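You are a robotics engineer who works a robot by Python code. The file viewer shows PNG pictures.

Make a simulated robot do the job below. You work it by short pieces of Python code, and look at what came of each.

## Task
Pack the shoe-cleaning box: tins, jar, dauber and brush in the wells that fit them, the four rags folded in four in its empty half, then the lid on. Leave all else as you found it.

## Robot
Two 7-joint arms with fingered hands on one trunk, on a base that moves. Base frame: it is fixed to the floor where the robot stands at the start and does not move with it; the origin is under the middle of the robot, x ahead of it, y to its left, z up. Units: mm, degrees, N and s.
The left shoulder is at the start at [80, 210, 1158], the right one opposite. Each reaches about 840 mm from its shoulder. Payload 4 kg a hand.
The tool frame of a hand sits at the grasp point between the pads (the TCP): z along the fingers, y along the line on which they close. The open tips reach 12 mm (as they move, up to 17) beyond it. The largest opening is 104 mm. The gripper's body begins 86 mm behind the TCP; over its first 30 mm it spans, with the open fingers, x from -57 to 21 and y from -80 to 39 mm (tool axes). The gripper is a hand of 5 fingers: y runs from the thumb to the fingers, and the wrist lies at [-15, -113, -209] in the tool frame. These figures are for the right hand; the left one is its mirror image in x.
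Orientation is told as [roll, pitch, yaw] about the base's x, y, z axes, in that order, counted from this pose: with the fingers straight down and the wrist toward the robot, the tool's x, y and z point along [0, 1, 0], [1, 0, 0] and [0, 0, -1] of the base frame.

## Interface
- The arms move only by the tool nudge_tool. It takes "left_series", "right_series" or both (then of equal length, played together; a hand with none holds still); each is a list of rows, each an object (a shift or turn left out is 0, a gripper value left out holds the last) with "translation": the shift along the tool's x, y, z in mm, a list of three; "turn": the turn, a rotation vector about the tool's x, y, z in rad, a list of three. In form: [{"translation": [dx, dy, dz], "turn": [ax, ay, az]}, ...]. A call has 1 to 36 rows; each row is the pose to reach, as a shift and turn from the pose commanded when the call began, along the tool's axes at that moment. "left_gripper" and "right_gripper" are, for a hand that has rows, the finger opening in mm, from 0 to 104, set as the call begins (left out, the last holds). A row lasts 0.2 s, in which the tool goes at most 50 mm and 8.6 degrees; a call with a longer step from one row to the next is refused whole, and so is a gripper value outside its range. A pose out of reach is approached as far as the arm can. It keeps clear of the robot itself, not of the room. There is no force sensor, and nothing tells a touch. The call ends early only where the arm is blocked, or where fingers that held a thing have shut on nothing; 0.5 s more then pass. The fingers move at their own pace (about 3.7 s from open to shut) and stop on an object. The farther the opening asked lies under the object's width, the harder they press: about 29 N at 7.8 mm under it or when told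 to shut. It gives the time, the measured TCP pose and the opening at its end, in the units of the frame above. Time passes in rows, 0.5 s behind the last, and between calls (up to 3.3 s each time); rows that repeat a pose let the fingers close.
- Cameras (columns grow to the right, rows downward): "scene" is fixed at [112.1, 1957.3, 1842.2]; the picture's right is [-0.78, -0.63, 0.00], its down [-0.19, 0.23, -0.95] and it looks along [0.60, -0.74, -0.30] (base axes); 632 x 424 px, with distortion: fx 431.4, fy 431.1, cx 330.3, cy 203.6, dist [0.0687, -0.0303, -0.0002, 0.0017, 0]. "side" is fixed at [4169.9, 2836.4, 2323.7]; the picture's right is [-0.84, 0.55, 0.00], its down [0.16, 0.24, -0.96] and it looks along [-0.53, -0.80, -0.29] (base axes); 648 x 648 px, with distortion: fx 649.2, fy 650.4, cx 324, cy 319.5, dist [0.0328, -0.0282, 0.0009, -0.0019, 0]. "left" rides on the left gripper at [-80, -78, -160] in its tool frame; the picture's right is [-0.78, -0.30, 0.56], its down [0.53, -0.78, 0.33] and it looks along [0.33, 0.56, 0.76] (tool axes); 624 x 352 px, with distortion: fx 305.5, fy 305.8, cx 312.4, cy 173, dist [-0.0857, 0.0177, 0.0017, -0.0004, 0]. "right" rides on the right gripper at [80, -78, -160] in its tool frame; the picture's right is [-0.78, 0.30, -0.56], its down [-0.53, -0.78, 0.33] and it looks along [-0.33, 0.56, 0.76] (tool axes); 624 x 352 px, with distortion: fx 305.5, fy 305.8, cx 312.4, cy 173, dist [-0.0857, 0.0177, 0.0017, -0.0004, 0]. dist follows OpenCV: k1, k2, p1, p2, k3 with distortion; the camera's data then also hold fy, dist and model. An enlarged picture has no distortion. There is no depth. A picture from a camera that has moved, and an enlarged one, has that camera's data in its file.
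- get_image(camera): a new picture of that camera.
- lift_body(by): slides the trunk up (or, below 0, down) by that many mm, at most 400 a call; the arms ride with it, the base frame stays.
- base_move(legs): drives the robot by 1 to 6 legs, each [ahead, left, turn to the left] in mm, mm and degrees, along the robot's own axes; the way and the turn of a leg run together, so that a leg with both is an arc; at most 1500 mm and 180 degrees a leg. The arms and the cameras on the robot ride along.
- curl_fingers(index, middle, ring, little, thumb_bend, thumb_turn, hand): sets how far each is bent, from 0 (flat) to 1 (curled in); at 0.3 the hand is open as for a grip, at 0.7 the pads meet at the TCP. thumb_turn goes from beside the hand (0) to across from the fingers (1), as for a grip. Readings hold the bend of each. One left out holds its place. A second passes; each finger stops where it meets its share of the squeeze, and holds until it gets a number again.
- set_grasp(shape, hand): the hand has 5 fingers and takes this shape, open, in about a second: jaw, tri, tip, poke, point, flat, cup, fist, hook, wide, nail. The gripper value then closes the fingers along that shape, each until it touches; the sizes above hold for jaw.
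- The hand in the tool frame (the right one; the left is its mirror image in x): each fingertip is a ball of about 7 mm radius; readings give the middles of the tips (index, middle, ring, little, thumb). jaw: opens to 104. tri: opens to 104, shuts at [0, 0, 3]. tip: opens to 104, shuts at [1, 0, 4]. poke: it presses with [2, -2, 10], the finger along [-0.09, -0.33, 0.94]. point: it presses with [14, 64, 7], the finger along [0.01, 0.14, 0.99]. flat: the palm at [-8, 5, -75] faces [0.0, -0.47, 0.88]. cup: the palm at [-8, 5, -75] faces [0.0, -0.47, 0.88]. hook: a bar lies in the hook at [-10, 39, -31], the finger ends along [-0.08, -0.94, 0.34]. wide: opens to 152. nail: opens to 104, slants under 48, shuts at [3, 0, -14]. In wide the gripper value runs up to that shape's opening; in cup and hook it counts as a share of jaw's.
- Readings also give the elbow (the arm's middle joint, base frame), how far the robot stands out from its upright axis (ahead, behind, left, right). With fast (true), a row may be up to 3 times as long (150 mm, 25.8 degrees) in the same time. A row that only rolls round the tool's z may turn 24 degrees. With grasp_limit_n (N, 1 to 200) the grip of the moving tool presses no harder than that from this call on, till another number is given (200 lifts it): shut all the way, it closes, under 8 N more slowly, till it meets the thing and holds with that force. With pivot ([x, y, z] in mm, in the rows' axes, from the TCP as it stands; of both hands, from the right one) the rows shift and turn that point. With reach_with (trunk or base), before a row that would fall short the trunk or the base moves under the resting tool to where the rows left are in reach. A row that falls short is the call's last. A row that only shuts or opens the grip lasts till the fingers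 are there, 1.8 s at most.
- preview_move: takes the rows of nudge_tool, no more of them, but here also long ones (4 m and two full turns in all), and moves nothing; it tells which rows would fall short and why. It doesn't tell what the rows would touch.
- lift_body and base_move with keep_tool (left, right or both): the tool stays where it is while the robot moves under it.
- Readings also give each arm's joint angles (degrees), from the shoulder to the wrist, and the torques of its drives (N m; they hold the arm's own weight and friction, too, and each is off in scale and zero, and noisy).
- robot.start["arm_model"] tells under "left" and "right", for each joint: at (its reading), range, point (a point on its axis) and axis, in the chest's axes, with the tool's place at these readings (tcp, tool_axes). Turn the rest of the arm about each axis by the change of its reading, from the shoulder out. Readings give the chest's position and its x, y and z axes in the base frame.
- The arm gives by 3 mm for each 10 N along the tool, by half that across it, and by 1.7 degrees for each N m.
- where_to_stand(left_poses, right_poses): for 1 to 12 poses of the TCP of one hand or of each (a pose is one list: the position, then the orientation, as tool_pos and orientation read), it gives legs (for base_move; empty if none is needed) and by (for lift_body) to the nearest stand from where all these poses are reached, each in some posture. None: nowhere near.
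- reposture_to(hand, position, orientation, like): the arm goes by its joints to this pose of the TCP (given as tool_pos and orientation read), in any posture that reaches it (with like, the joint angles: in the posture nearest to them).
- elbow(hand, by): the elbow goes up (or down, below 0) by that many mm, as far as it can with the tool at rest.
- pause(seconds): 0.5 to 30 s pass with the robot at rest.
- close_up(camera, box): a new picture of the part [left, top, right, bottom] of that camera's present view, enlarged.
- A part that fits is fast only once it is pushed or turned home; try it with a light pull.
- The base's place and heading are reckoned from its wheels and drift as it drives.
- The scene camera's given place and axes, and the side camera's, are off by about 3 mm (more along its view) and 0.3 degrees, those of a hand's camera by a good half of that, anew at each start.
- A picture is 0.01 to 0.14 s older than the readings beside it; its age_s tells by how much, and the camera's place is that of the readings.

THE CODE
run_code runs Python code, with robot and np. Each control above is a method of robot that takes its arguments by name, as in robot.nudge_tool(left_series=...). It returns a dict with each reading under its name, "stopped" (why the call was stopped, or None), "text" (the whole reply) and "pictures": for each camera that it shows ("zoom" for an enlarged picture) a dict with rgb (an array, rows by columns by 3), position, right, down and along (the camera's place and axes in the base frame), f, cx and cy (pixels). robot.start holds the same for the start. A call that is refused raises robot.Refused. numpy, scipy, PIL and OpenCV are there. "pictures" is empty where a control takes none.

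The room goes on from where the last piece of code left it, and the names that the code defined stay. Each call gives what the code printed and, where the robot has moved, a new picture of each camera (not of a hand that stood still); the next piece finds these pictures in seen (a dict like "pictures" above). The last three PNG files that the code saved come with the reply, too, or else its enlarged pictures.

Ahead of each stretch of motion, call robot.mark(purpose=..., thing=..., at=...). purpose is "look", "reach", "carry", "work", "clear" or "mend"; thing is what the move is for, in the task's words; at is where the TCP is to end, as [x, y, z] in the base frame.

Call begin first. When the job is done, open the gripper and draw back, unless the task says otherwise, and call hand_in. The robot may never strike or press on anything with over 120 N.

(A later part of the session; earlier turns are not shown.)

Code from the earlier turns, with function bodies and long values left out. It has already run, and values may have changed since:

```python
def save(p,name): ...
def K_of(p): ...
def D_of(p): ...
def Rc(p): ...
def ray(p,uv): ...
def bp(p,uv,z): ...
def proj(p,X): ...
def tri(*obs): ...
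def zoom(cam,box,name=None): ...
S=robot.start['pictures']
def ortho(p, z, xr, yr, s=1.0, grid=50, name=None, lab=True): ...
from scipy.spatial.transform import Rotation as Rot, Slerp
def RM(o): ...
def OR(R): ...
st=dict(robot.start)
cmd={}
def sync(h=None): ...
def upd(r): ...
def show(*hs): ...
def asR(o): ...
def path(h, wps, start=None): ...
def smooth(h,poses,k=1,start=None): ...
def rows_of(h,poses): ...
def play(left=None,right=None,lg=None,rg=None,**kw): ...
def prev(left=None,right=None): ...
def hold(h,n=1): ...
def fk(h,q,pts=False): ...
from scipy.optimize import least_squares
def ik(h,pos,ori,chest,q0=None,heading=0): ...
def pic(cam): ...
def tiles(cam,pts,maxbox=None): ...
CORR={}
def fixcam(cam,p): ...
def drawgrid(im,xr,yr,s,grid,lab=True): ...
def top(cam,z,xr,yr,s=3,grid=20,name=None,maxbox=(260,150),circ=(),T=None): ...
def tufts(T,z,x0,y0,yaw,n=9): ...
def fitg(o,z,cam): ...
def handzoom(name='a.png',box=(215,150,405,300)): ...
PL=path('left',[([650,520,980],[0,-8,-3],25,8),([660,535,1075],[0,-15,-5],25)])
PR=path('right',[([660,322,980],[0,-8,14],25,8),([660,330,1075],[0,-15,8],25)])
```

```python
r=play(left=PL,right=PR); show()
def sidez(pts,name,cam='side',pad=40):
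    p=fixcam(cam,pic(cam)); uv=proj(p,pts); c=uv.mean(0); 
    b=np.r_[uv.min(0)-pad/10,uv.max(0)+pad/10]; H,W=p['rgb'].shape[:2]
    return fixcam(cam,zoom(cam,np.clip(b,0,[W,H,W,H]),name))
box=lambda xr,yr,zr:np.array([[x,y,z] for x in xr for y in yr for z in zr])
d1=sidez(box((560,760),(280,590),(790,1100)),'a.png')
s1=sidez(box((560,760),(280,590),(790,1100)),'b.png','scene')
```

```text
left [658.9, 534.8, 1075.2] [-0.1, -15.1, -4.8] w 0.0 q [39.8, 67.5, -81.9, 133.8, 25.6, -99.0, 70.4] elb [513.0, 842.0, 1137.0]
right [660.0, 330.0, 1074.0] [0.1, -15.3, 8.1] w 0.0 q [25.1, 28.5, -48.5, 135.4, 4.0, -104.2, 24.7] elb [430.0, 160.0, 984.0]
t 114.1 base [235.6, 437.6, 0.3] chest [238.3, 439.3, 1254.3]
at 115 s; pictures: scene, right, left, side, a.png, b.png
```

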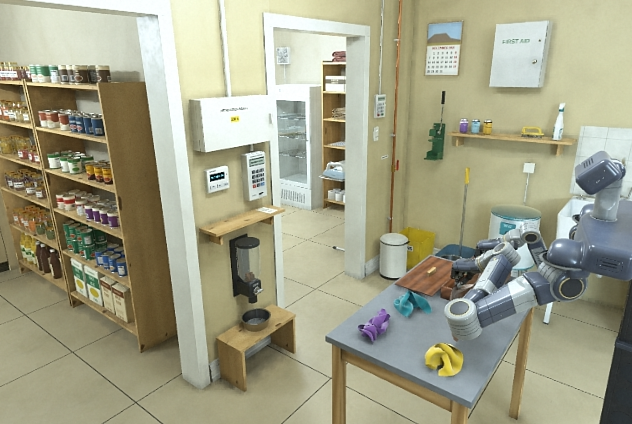

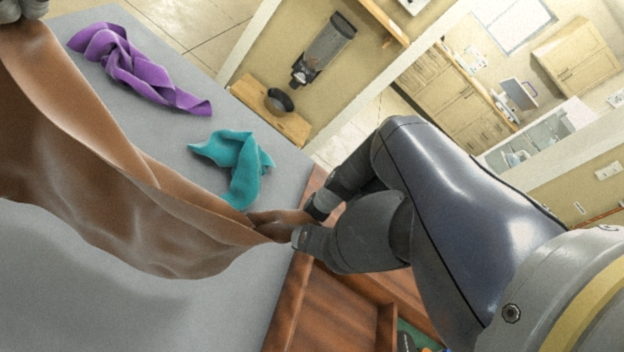

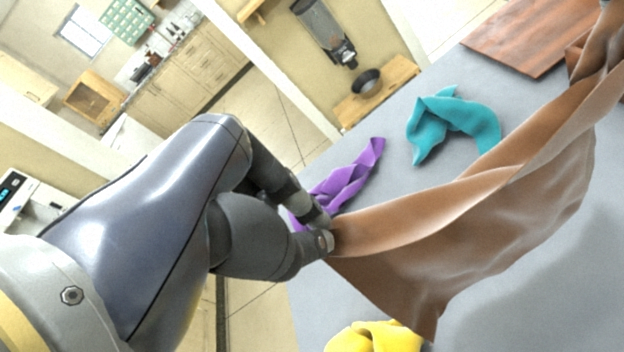

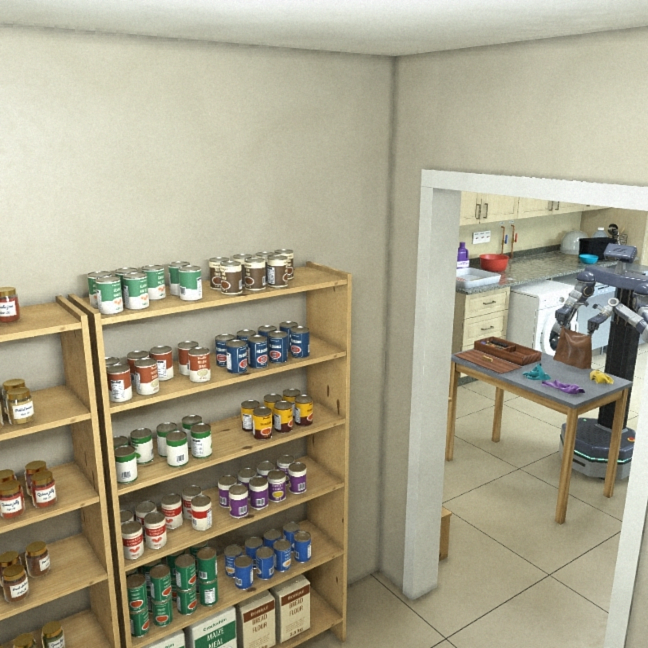

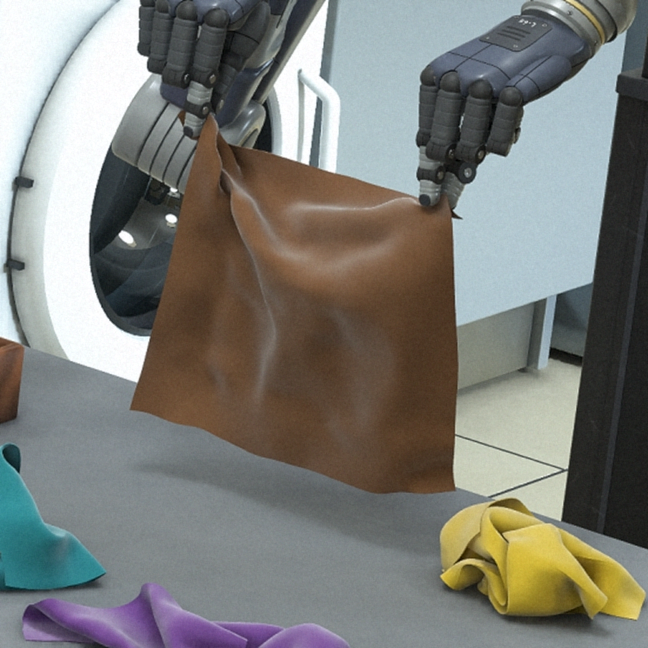

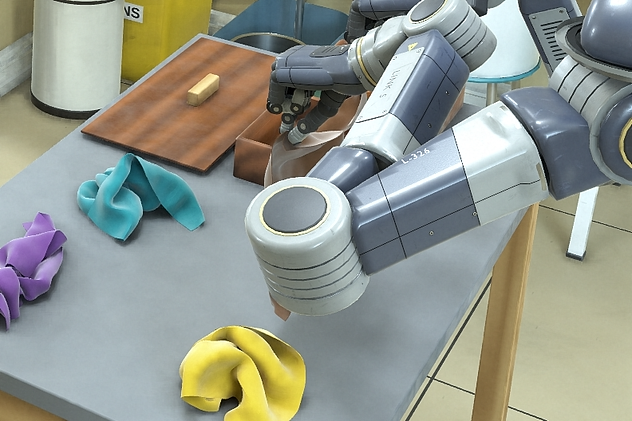

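```python
def tipsW(h):
    return np.array(st[h+'_tool_pos'])+np.array(st[h+'_fingertips'])@RM(st[h+'_orientation']).T
print(tipsW('left')[0],tipsW('right')[0])
print(proj(d1,tipsW('left')[0]),proj(d1,tipsW('right')[0]))
def calib(cam,obs):
    C=np.array(S[cam]['position'])
    def mk(v):
        Rr=Rot.from_rotvec(v[:3]).as_matrix(); return Rr,C+v[3:]-Rr@C
    def f(v):
        CORR['_']=mk(v); return np.r_[np.concatenate([(proj(fixcam('_',p),X)-uv)*np.linalg.norm(X-C)/p['f'] for p,uv,X in obs]),v[:3]/0.008,v[3:]/5]
    s=least_squares(f,np.zeros(6),x_scale=[1e-3]*3+[1]*3); CORR[cam]=mk(s.x); print(s.x,s.fun[:-6].round(1))
obs=[(d1,np.array([429,199.]),tipsW('left')[0]),(d1,np.array([193,130.]),tipsW('right')[0]),(d1,np.array([104,574.]),np.array([845,377.5,801]))]
calib('side',obs)
D1=fixcam('side',d1)
print('LB',tri((seen['left'],(434,342)),(D1,(455,490))), tri((seen['left'],(434,342)),(s1,(286,321))))
def onx(p,uv,x):
    d=ray(p,uv)[0]; o=np.array(p['position']); return (o+d*(x-o[0])/d[0]).round(1)
for x in (640,660,680): print(x,onx(D1,(130,410),x),onx(D1,(455,490),x),onx(D1,(212,113),x),onx(D1,(463,218),x))
zoom('right',[100,170,340,310],'a.png'); zoom('left',[284,100,624,352],'b.png');
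```

```text
[ 664.85  532.89 1071.46] [ 664.99  333.14 1071.75]
[450.58 194.91] [215.32 125.37]
[-0.08 -0.06 -0.03 -6.04 -4.25  5.03] [ 5.3 -5.5  1.1 12.3 -6.4 -7.1]
LB (array([645.2, 549.8, 843.8]), [10.2, 10.2]) (array([637.7, 557.1, 848.2]), [0.7, 0.7])
640 [640.  257.7 840.9] [640.  534.3 838.7] [ 640.   330.6 1090.7] [ 640.   538.4 1046.9]
660 [660.  272.3 849.3] [660.  547.4 847.1] [ 660.   344.7 1097.7] [ 660.   551.4 1054.2]
680 [680.  286.9 857.8] [680.  560.4 855.6] [ 680.   358.9 1104.8] [ 680.   564.5 1061.5]
at 118 s; pictures: a.png, b.png
```

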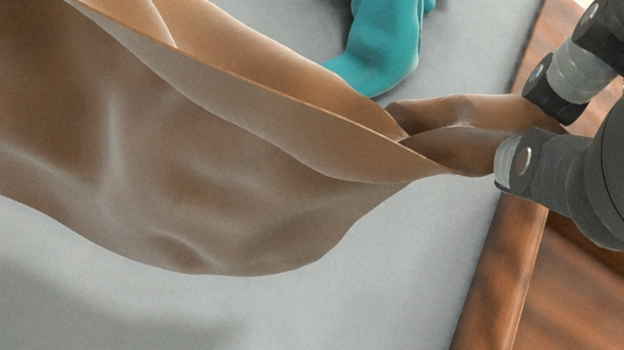

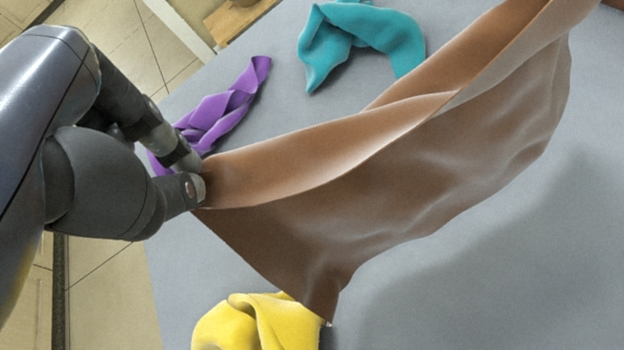

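```python
calib('side',obs[:2])
D1=fixcam('side',d1)
print('LB',tri((seen['left'],(434,342)),(D1,(455,490))), tri((seen['left'],(434,342)),(s1,(286,321))))
for x in (640,660,680,700,720): print(x,onx(D1,(130,410),x),onx(D1,(455,490),x),onx(D1,(212,113),x),onx(D1,(463,218),x))
print(bp(D1,(104,574),803), bp(D1,(17,418),800))
zoom('scene',[455,255,500,335],'a.png'); zoom('left',[500,0,624,200],'b.png'); zoom('right',[0,0,200,200],'c.png');
```

```text
[-0.    0.   -0.   -0.37 -0.29 -0.09] [-0.5  0.   0.5 -0. ]
LB (array([635.8, 559.4, 850.9]), [3.4, 3.4]) (array([637.7, 557.1, 848.2]), [0.7, 0.7])
640 [640.  286.1 830.1] [640.  566.2 853.6] [ 640.   329.5 1079.8] [ 640.   545.8 1056.1]
660 [660.  300.5 838.5] [660. 579. 862.] [ 660.   343.7 1086.9] [ 660.   558.8 1063.3]
680 [680. 315. 847.] [680.  591.9 870.3] [ 680.   357.9 1093.9] [ 680.   571.7 1070.5]
700 [700.  329.4 855.5] [700.  604.7 878.6] [ 700.   372.1 1101. ] [ 700.   584.7 1077.7]
720 [720.  343.9 863.9] [720.  617.6 887. ] [ 720.   386.3 1108. ] [ 720.   597.7 1084.9]
[879.13 451.77 803.  ] [657.43 197.61 800.  ]
at 122 s; pictures: a.png, b.png, c.png
```

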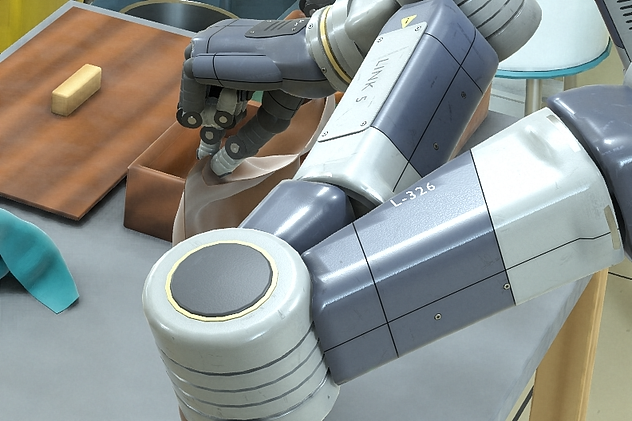

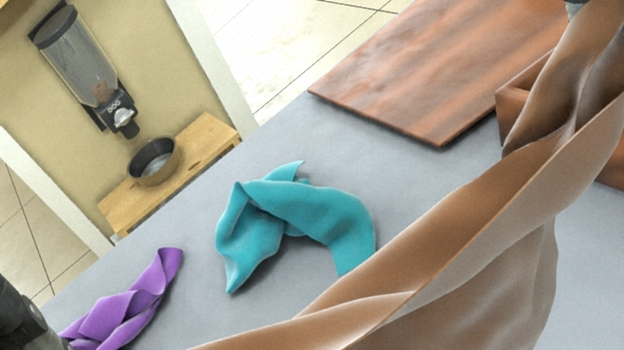

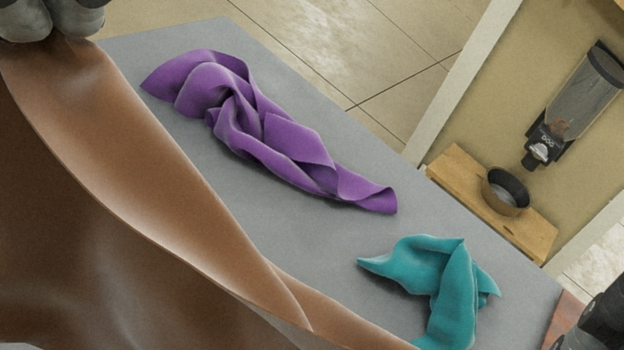

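```python
def two(wps,yl,yr,yawl=-5,yawr=8,k=1):
    L=path('left',[([x,yl,z],[0,p,yawl],s) for x,z,p,s in wps]); R=path('right',[([x,yr,z],[0,p,yawr],s) for x,z,p,s in wps])
    n=max(len(L),len(R))
    return L,R
def duo(wps):
    # wps: (lpos,lori,rpos,rori,step): both hands in step with each other
    L=[];R=[];sl=cmd['left'];sr=cmd['right']
    for lp,lo,rp,ro,s in wps:
        n=max(len(path('left',[(lp,lo,s)],sl)),len(path('right',[(rp,ro,s)],sr)))
        L+=path('left',[(lp,lo,1e4,n)],sl); R+=path('right',[(rp,ro,1e4,n)],sr); sl=L[-1]; sr=R[-1]
    return smooth('left',L),smooth('right',R)
def both(x,z,yl,yr,p,s,al=-5,ar=8): return ([x,yl,z],[0,p,al],[x,yr,z],[0,p,ar],s)
PL,PR=duo([both(630,1040,516,299,-12,18),both(640,1015,516,299,-11,18),both(700,955,516,299,-6,22),both(790,885,516,299,0,22)])
prev(left=PL,right=PR)
r=play(left=PL,right=PR); show()
a=top('left',801,(560,860),(250,570),2,20); b=top('right',801,(560,860),(250,570),2,20); save(np.hstack([a,b]),'a.png')
d1=sidez(box((600,820),(280,590),(790,930)),'b.png')
```

```text
every row is in reach
left fingertips at the last pose, as now bent (base frame): [[794.0, 515.0, 881.0], [788.0, 525.0, 945.0], [787.0, 541.0, 952.0], [786.0, 554.0, 957.0], [781.0, 519.0, 883.0]]
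right fingertips at the last pose, as now bent (base frame): [[794.0, 303.0, 881.0], [788.0, 290.0, 943.0], [789.0, 274.0, 950.0], [789.0, 262.0, 956.0], [783.0, 298.0, 881.0]]
left [788.9, 516.1, 886.1] [0.1, 0.0, -4.9] w 0.0 q [31.2, 60.1, -92.6, 87.0, 28.3, -65.2, 60.6] elb [527.0, 802.0, 1106.0]
right [790.3, 299.3, 884.7] [0.1, 0.1, 8.1] w 0.0 q [29.2, 28.2, -48.2, 89.8, 12.6, -72.2, 14.6] elb [423.0, 153.0, 984.0]
t 129.2 base [235.6, 437.6, 0.3] chest [238.8, 439.2, 1255.0]
at 131 s; pictures: scene, right, left, side, a.png, b.png
```

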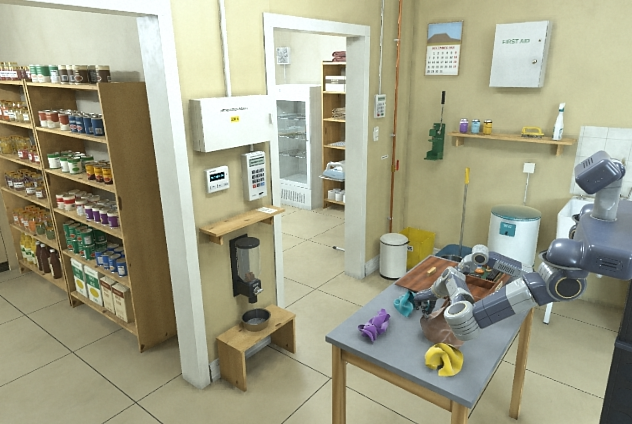

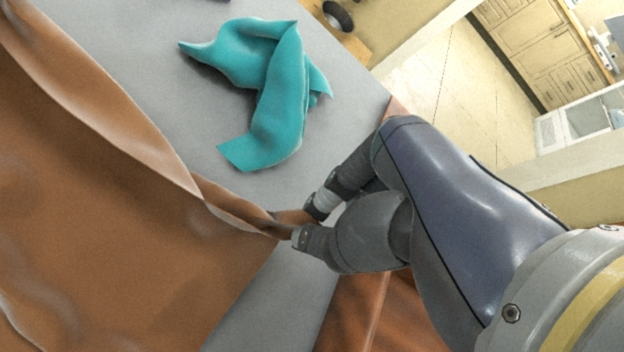

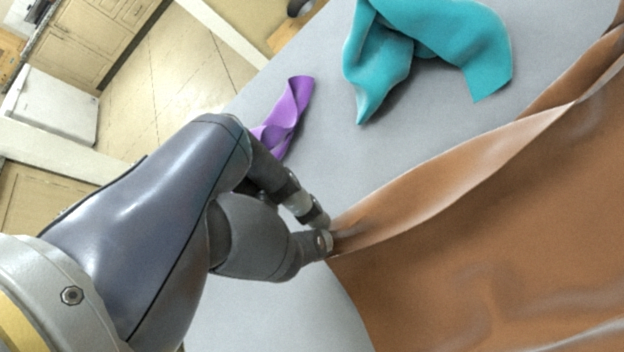

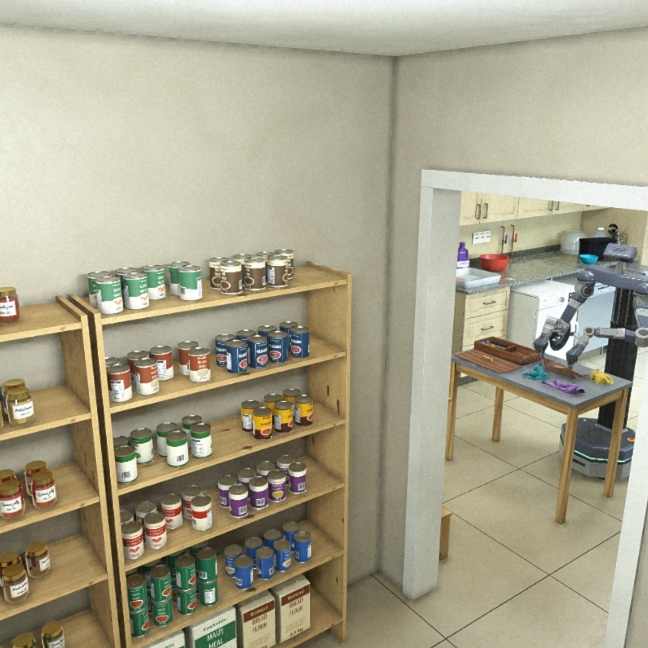

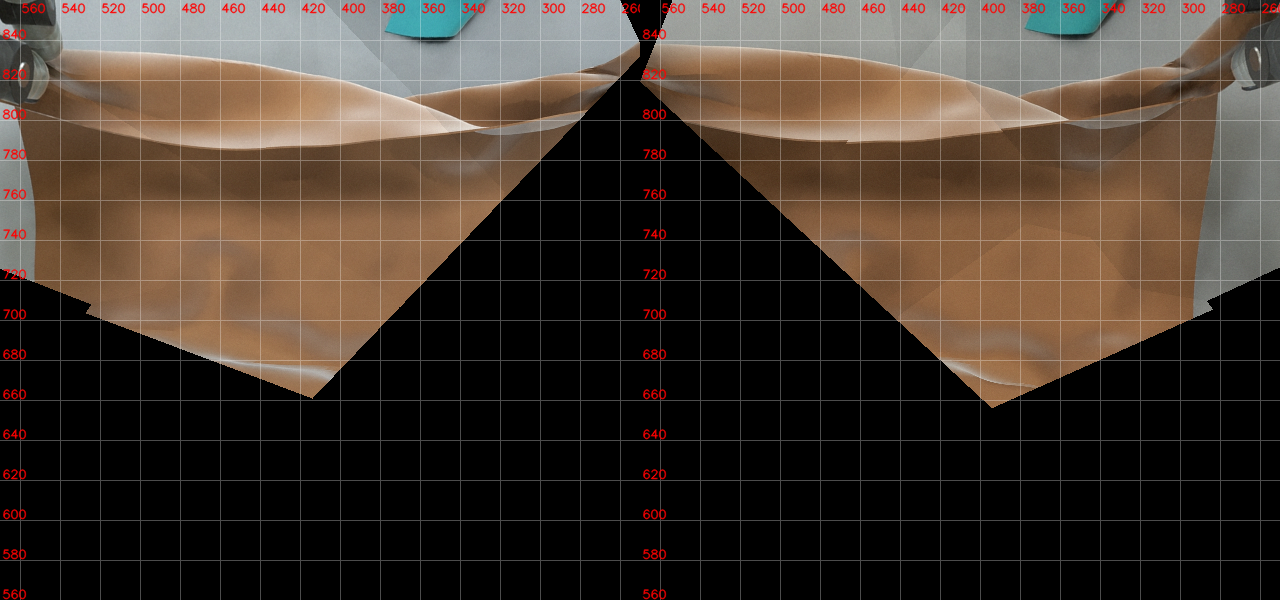

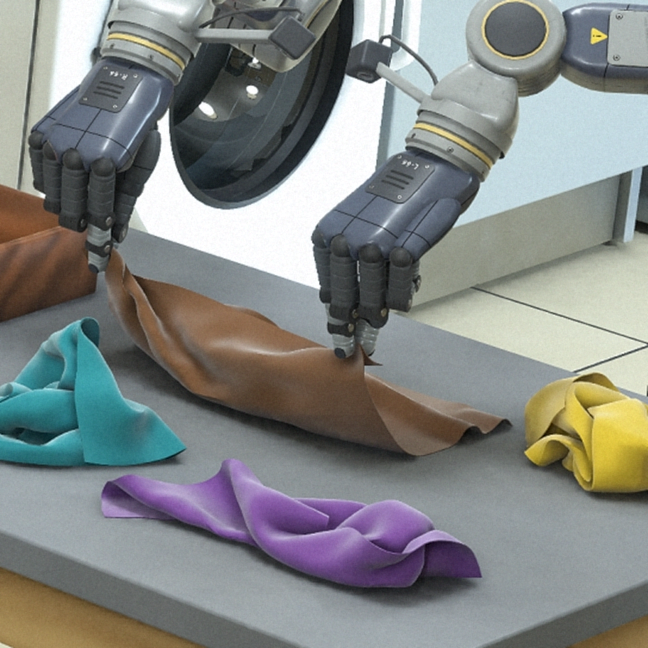

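```python
print(bp(d1,(511,424),802))
PL,PR=duo([both(838,872,518,298,0,14)])
r=play(left=PL,right=PR); show()
d1=sidez(box((600,850),(280,590),(790,900)),'b.png')
s1=sidez(box((600,850),(280,590),(790,850)),'a.png','scene')
```

```text
[638.06 548.22 802.  ]
left [837.3, 518.3, 873.1] [0.1, -0.1, -4.9] w 0.0 q [25.7, 61.7, -89.9, 74.1, 32.3, -58.4, 55.6] elb [544.0, 783.0, 1113.0]
right [838.3, 298.5, 872.0] [0.1, 0.1, 8.1] w 0.0 q [23.9, 35.5, -45.9, 76.9, 16.2, -66.0, 14.9] elb [460.0, 151.1, 1003.0]
t 135.4 base [235.6, 437.6, 0.3] chest [239.2, 439.1, 1254.8]
at 136 s; pictures: scene, right, left, side, b.png, a.png
```

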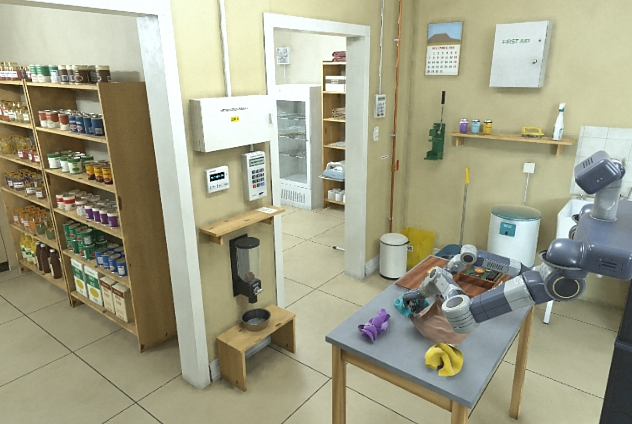

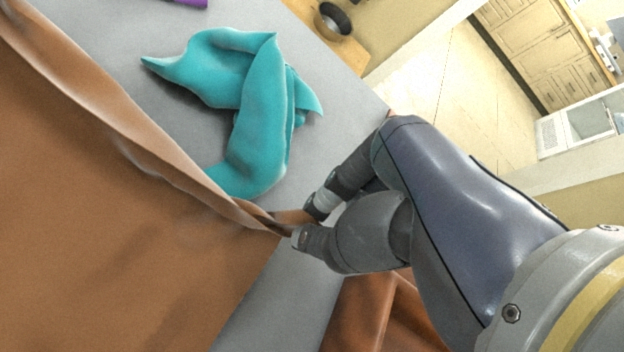

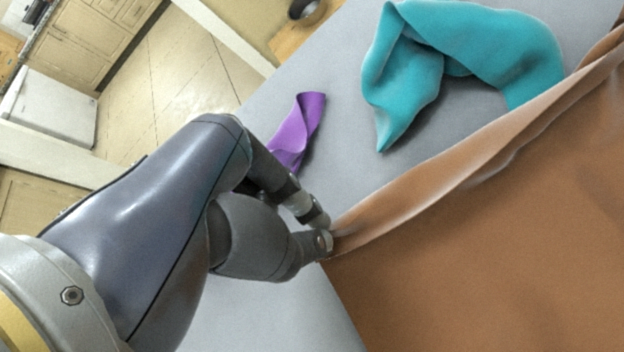

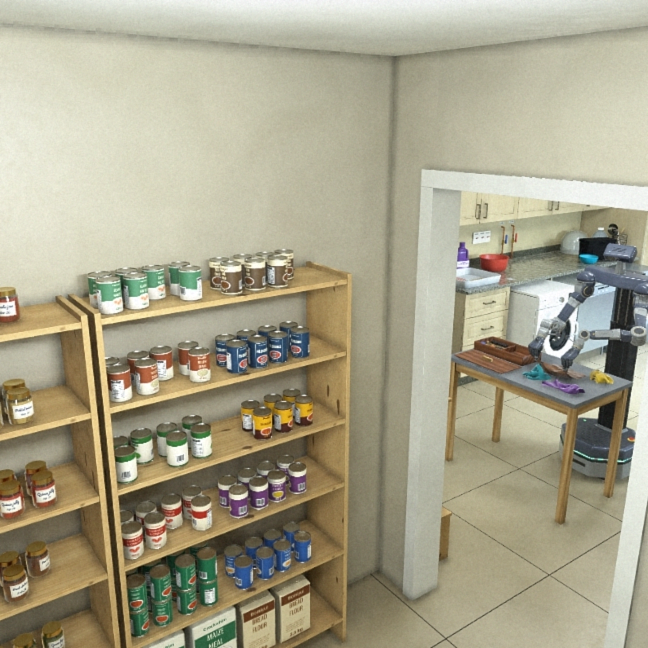

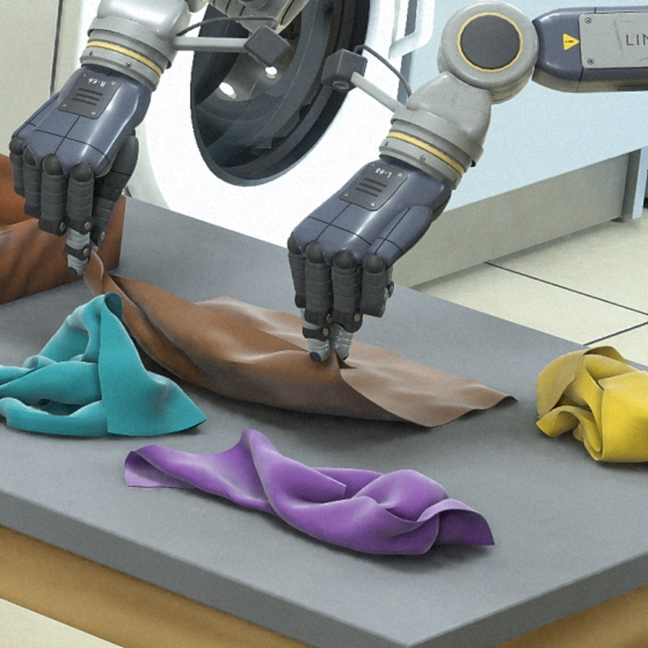

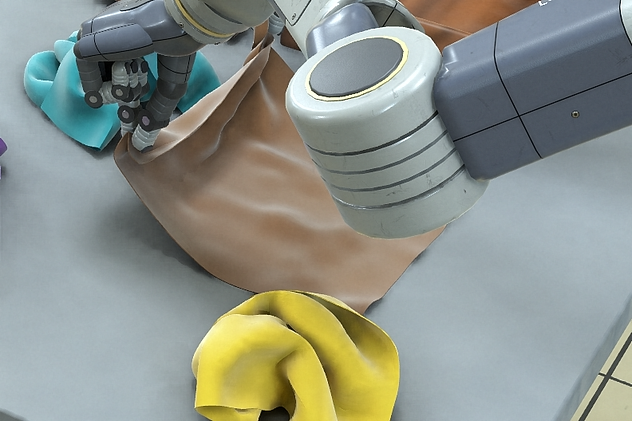

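```python
print(bp(d1,(517,400),802),bp(d1,(225,296),802),bp(s1,(383,298),802),bp(s1,(445,228),802))
robot.mark(purpose='work',thing='brown rag',at=[655,300,820])
PL,PR=duo([both(800,900,520,300,0,18),both(745,905,522,302,0,18),both(700,880,524,304,0,18),both(675,850,526,305,0,14)])
r=play(left=PL,right=PR); show()
a=top('left',801,(580,800),(270,580),2,20); b=top('right',801,(580,800),(270,580),2,20); save(np.hstack([a,b]),'a.png')
d1=sidez(box((600,800),(280,590),(790,880)),'b.png')
```

```text
[649.59 551.28 802.  ] [646.44 289.45 802.  ] [644.66 503.04 802.  ] [644.23 391.07 802.  ]
left [674.1, 525.9, 850.4] [0.1, -0.1, -4.9] w 0.0 q [46.3, 51.1, -110.2, 106.2, 12.0, -70.7, 71.3] elb [465.0, 835.0, 1072.0]
right [675.2, 306.3, 850.0] [0.0, 0.1, 8.1] w 0.0 q [41.7, -3.4, -50.0, 108.6, -2.4, -69.4, -0.4] elb [284.0, 238.0, 956.0]
t 139.7 base [235.6, 437.6, 0.3] chest [238.1, 439.4, 1254.7]
at 140 s; pictures: scene, right, left, side, a.png, b.png
```

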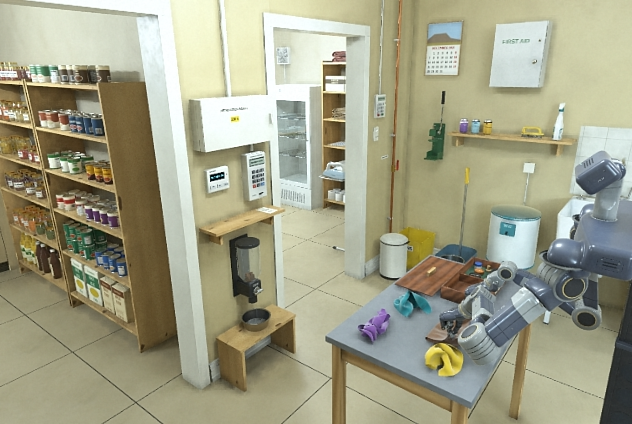

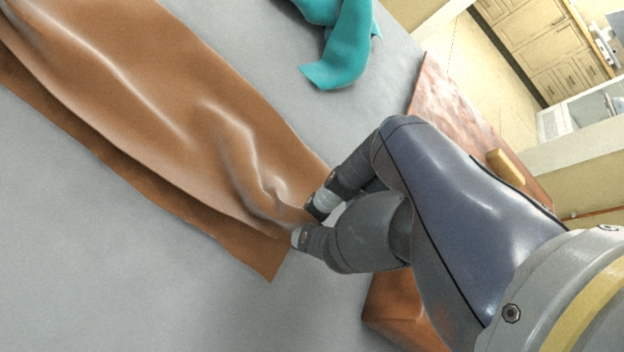

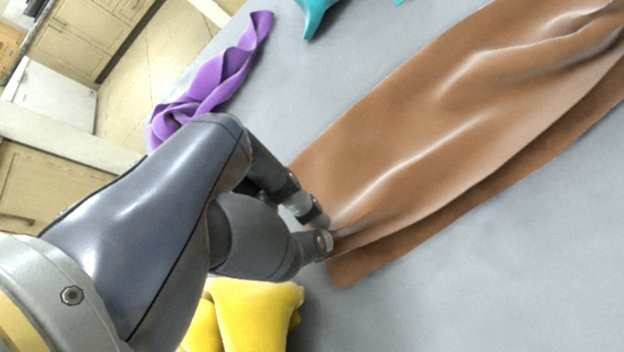

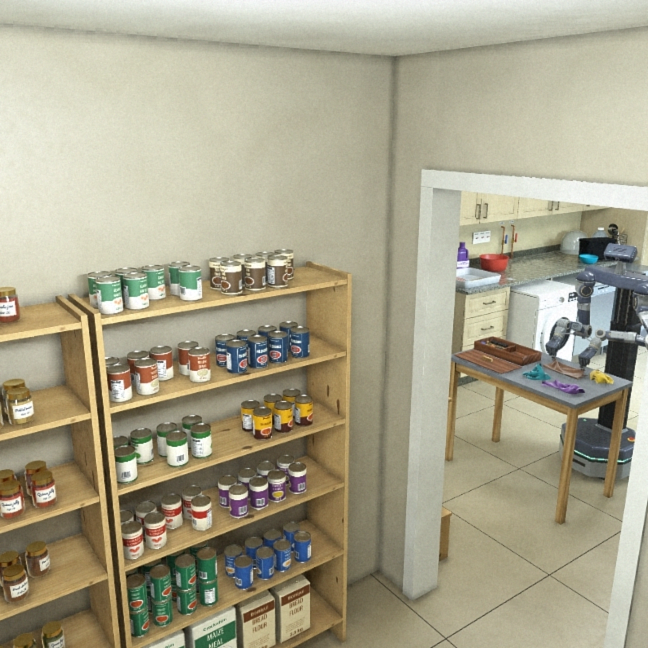

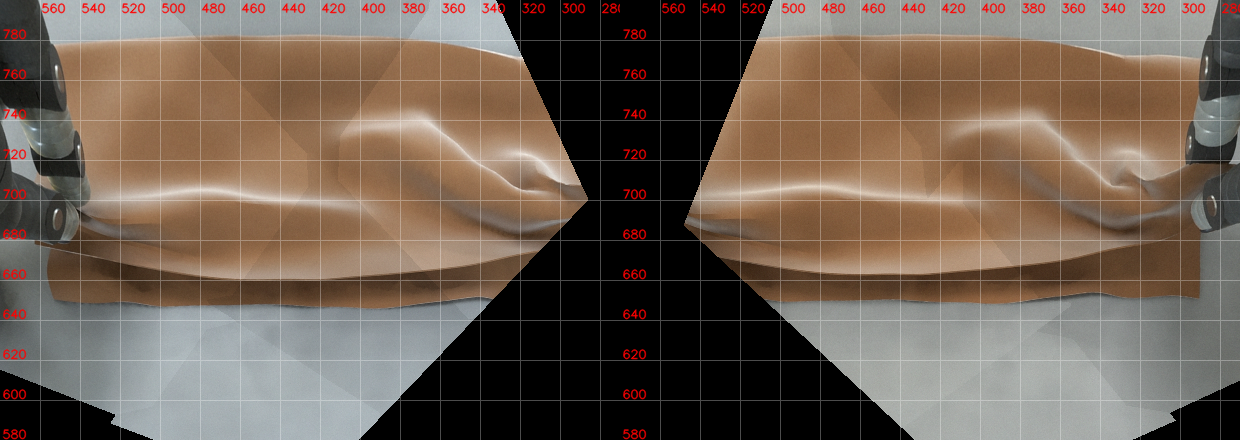

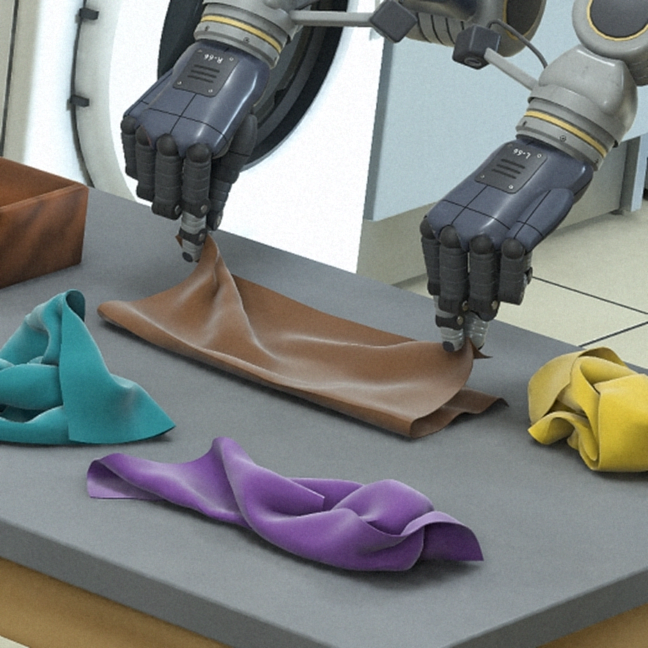

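```python
PL,PR=duo([([674,535,817],[0,0,-3],[657,306,820],[0,0,12],9)])
r=play(left=PL,right=PR); show()
handzoom('b.png')
robot.mark(purpose='clear',thing='brown rag',at=[655,300,880])
r=play(left=hold('left',2),right=hold('right',2),lg=30,rg=30); show()
PL,PR=duo([([674,538,840],[0,0,-3],[655,298,840],[0,0,12],12),([674,545,885],[0,0,-10],[655,295,885],[0,0,15],22)])
r=play(left=PL,right=PR); show()
a=top('left',803,(600,820),(270,580),2,20); b=top('right',803,(600,820),(270,580),2,20); save(np.hstack([a,b]),'a.png')
d1=sidez(box((620,800),(280,570),(790,880)),'c.png')
```

```text
left [672.8, 535.0, 817.5] [0.0, 0.1, -3.2] w 0.0 q [49.0, 48.1, -114.0, 102.1, 7.8, -66.7, 73.2] elb [450.0, 834.0, 1060.0]
right [657.3, 307.3, 820.1] [0.2, 0.0, 11.9] w 0.0 q [42.4, -10.9, -44.7, 107.0, -0.1, -62.7, -12.2] elb [255.0, 266.0, 963.0]
t 140.9 base [235.6, 437.6, 0.3] chest [237.9, 439.6, 1254.7]
left [672.9, 534.9, 817.7] [0.0, 0.1, -3.2] w 29.1 q [48.9, 48.1, -114.0, 102.1, 7.9, -66.7, 73.2] elb [451.0, 834.0, 1061.0]
right [656.9, 307.7, 820.1] [0.2, 0.0, 11.8] w 29.3 q [42.3, -11.0, -44.7, 107.0, -0.2, -62.7, -12.2] elb [254.0, 267.0, 963.0]
t 142.2 base [235.6, 437.6, 0.3] chest [238.0, 439.5, 1254.7]
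left [672.6, 545.1, 885.5] [-0.1, 0.1, -9.7] w 29.1 q [51.1, 57.9, -109.1, 112.1, 20.2, -68.4, 65.1] elb [461.0, 862.0, 1101.0]
right [655.6, 295.6, 884.6] [0.1, -0.1, 15.2] w 29.3 q [42.6, -4.1, -45.6, 116.4, 5.1, -77.2, -12.4] elb [281.0, 243.0, 956.0]
t 144.2 base [235.6, 437.6, 0.3] chest [238.1, 439.5, 1254.4]
at 144 s; pictures: scene, right, left, side, b.png, a.png, c.png
```

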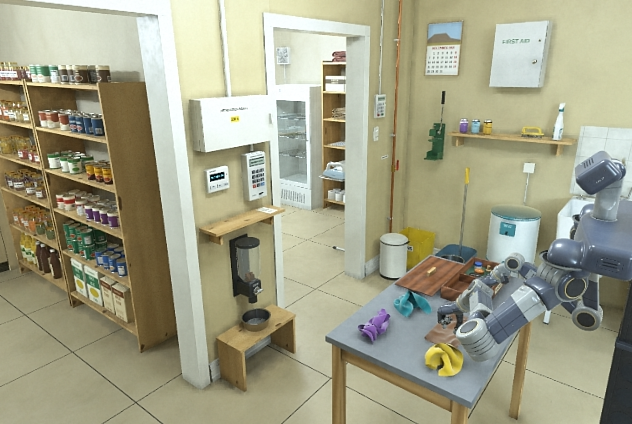

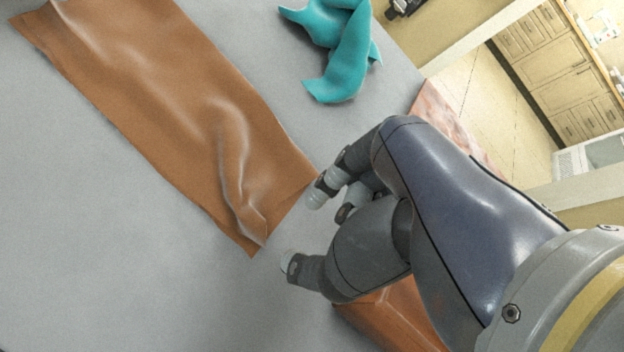

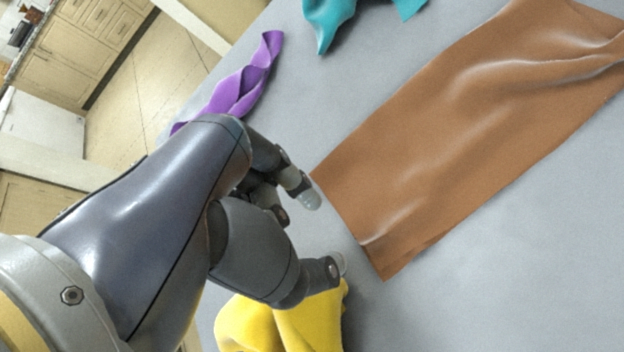

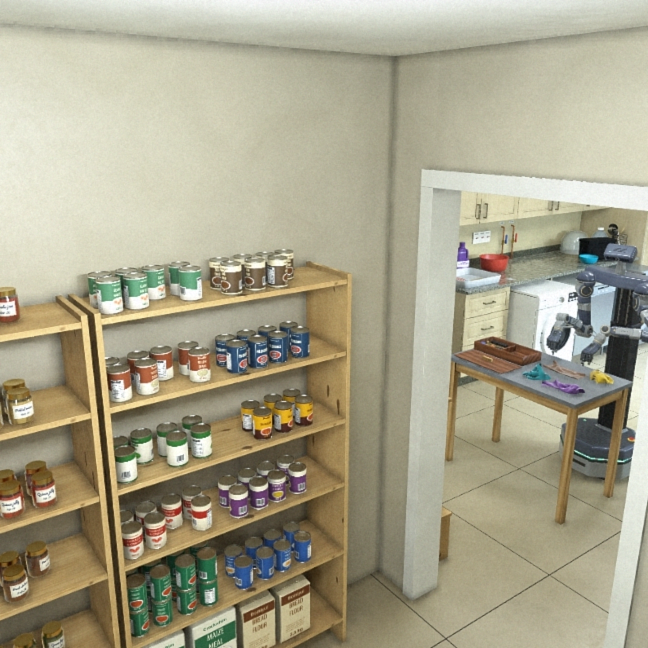

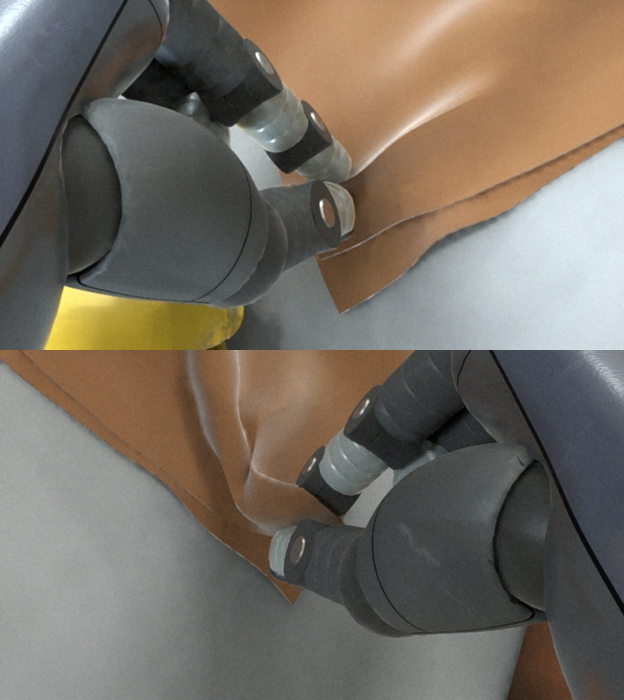

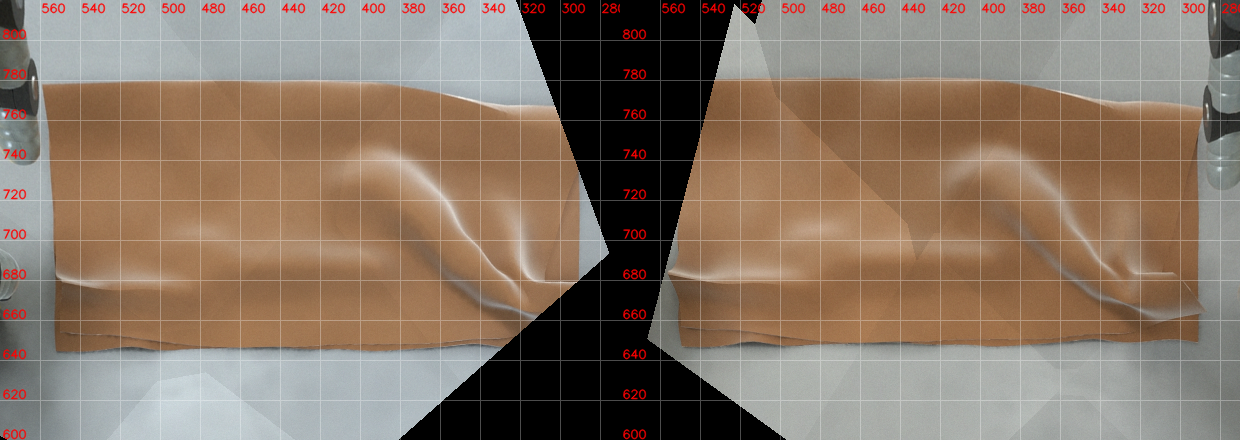

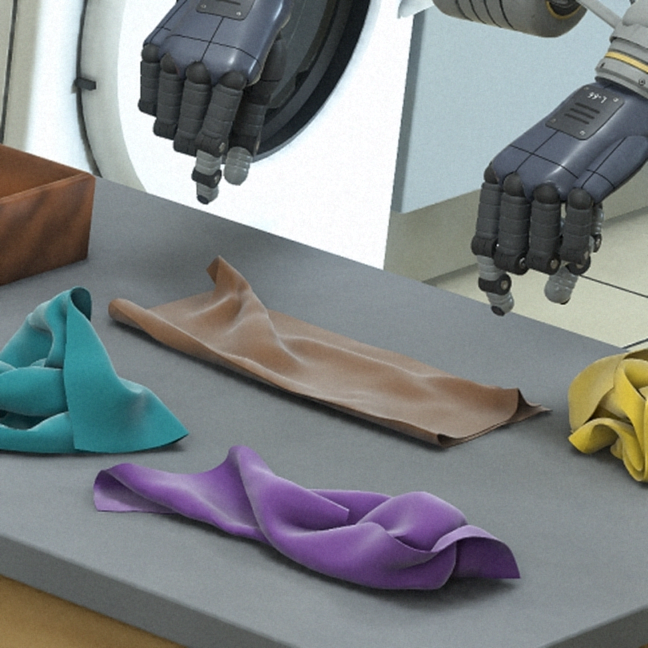

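```python
robot.mark(purpose='reach',thing='brown rag',at=[712,320,812])
PR=smooth('right',path('right',[([710,319,860],[0,0,88],20),([710,319,825],None,14),([710,319,810.5],None,6)]))
r=play(right=PR,rg=38); show('right'); print(tipsW('right')[[0,4]])
a=zoom('right',[190,130,400,310])['rgb']
r=play(right=hold('right',1),rg=0,grasp_limit_n=12); show('right'); print(st['right_fingertips'])
b=zoom('right',[190,130,400,310])['rgb']
save(np.vstack([a,b]),'a.png'); zoom('left',[480,0,624,110],'b.png');
```

```text
right [710.4, 319.9, 812.2] [0.0, -0.3, 88.0] w 36.3 q [33.2, 30.7, -47.3, 70.8, 58.5, -84.1, -78.1] elb [427.0, 140.0, 990.0]
t 147.7 base [235.6, 437.6, 0.3] chest [238.3, 439.3, 1254.6]
[[710.9  345.72 808.74]
 [709.24 292.54 808.96]]
right [711.1, 319.0, 813.4] [0.0, 0.0, 87.9] w 0.0 q [33.0, 31.0, -47.2, 70.8, 58.3, -84.2, -77.8] elb [429.0, 140.0, 990.0]
t 150.2 base [235.6, 437.6, 0.3] chest [237.7, 439.1, 1254.5]
[[1.6, 3.5, 3.8], [-8.6, -3.3, -52.9], [-24.1, -6.7, -60.5], [-36.0, -8.1, -65.4], [-0.3, -10.8, 4.0]]
at 150 s; pictures: scene, right, side, a.png, b.png
```

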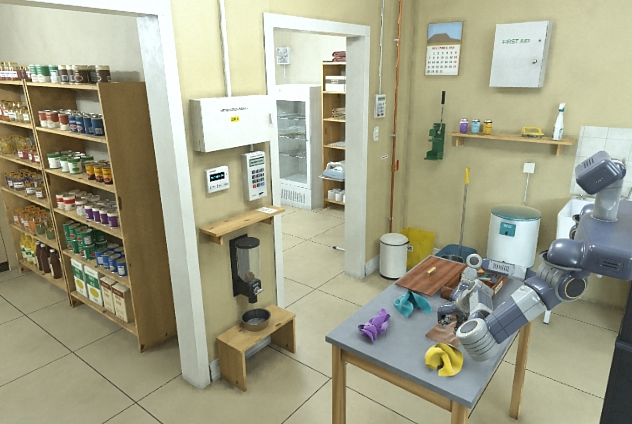

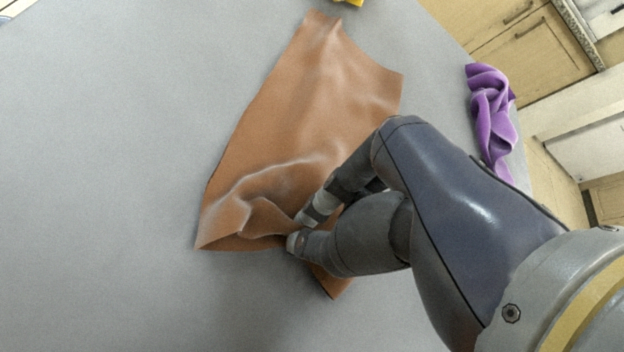

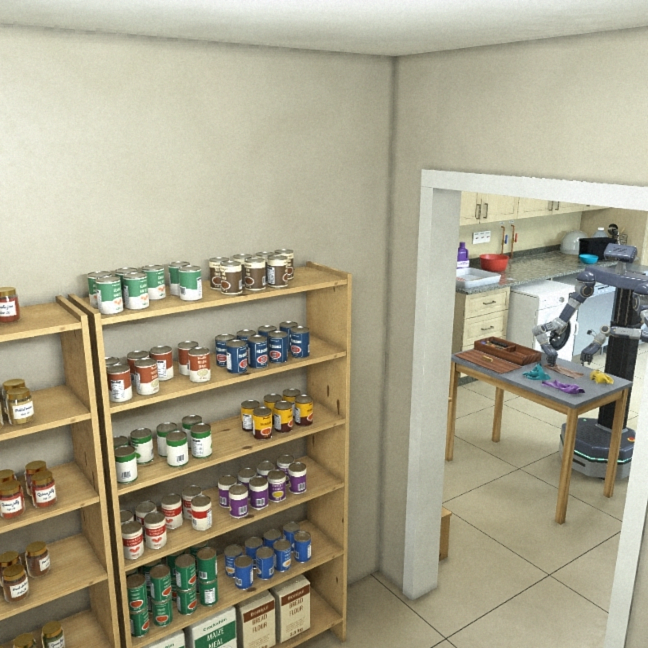

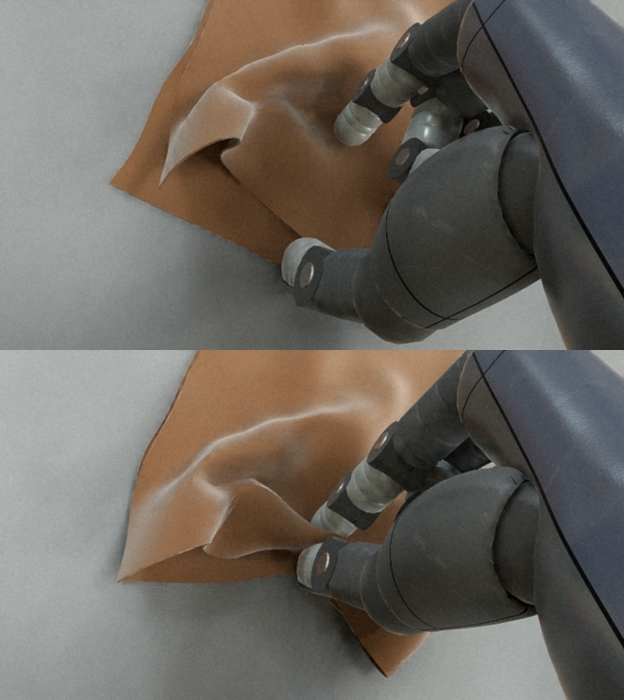

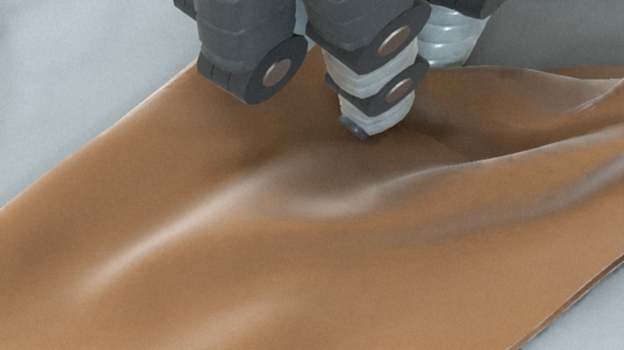

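```python
robot.mark(purpose='carry',thing='brown rag',at=[725,100,830])
r=play(right=path('right',[([710,321,828],None,9),([710,335,875],[0,0,80],16)])); show('right')
zoom('right',[130,100,420,340],'a.png'); d1=sidez(box((620,800),(280,570),(790,900)),'b.png')
```

```text
right [710.4, 335.7, 874.9] [0.0, -0.2, 79.9] w 0.0 q [33.6, 31.4, -46.9, 83.3, 56.3, -87.1, -61.2] elb [429.0, 138.0, 991.0]
t 151.8 base [235.6, 437.6, 0.3] chest [238.7, 439.3, 1254.2]
at 152 s; pictures: scene, right, side, a.png, b.png
```

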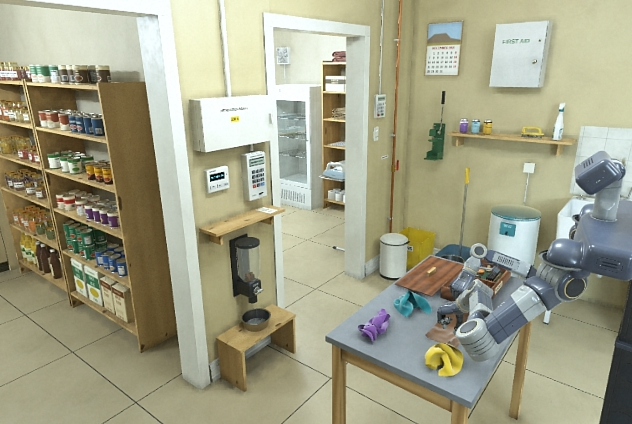

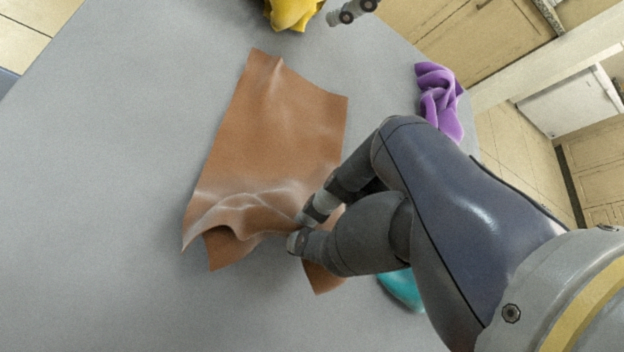

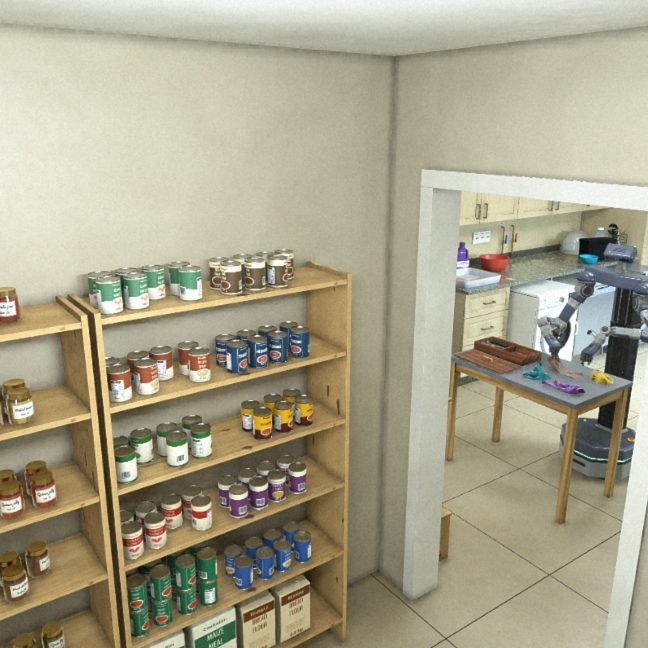

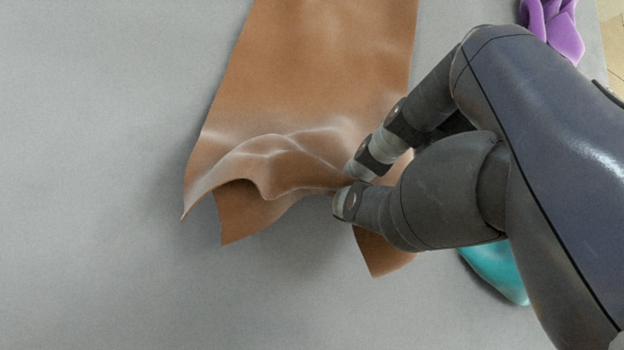

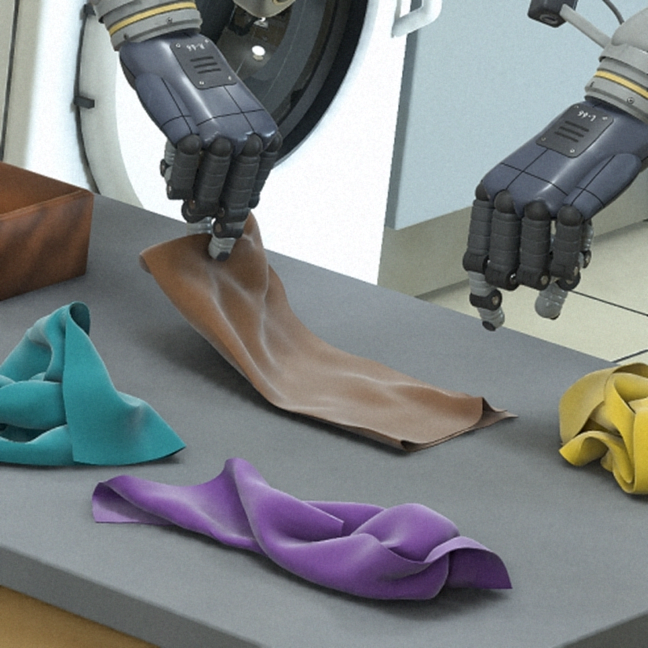

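```python
PR=smooth('right',path('right',[([710,345,1000],[0,-5,55],25),([712,300,1110],[0,-12,25],25),([715,200,1128],[0,-15,8],25),([718,120,1125],[0,-15,2],20)]))
prev(right=PR)
r=play(right=PR); show('right')
d1=sidez(box((650,860),(0,210),(800,1150)),'b.png'); s1=sidez(box((650,860),(0,210),(800,1150)),'a.png','scene')
```

```text
every row is in reach
right fingertips at the last pose, as now bent (base frame): [[724.0, 122.0, 1122.0], [701.0, 111.0, 1181.0], [697.0, 95.0, 1187.0], [695.0, 82.0, 1190.0], [709.0, 120.0, 1118.0]]
right [718.0, 119.0, 1123.5] [-0.1, -15.0, 2.0] w 0.0 q [49.1, 42.3, -23.0, 118.5, 36.3, -101.7, 0.0] elb [435.0, 82.0, 1021.0]
t 156.5 base [235.6, 437.6, 0.3] chest [238.5, 438.6, 1255.0]
at 157 s; pictures: scene, right, side, b.png, a.png
```

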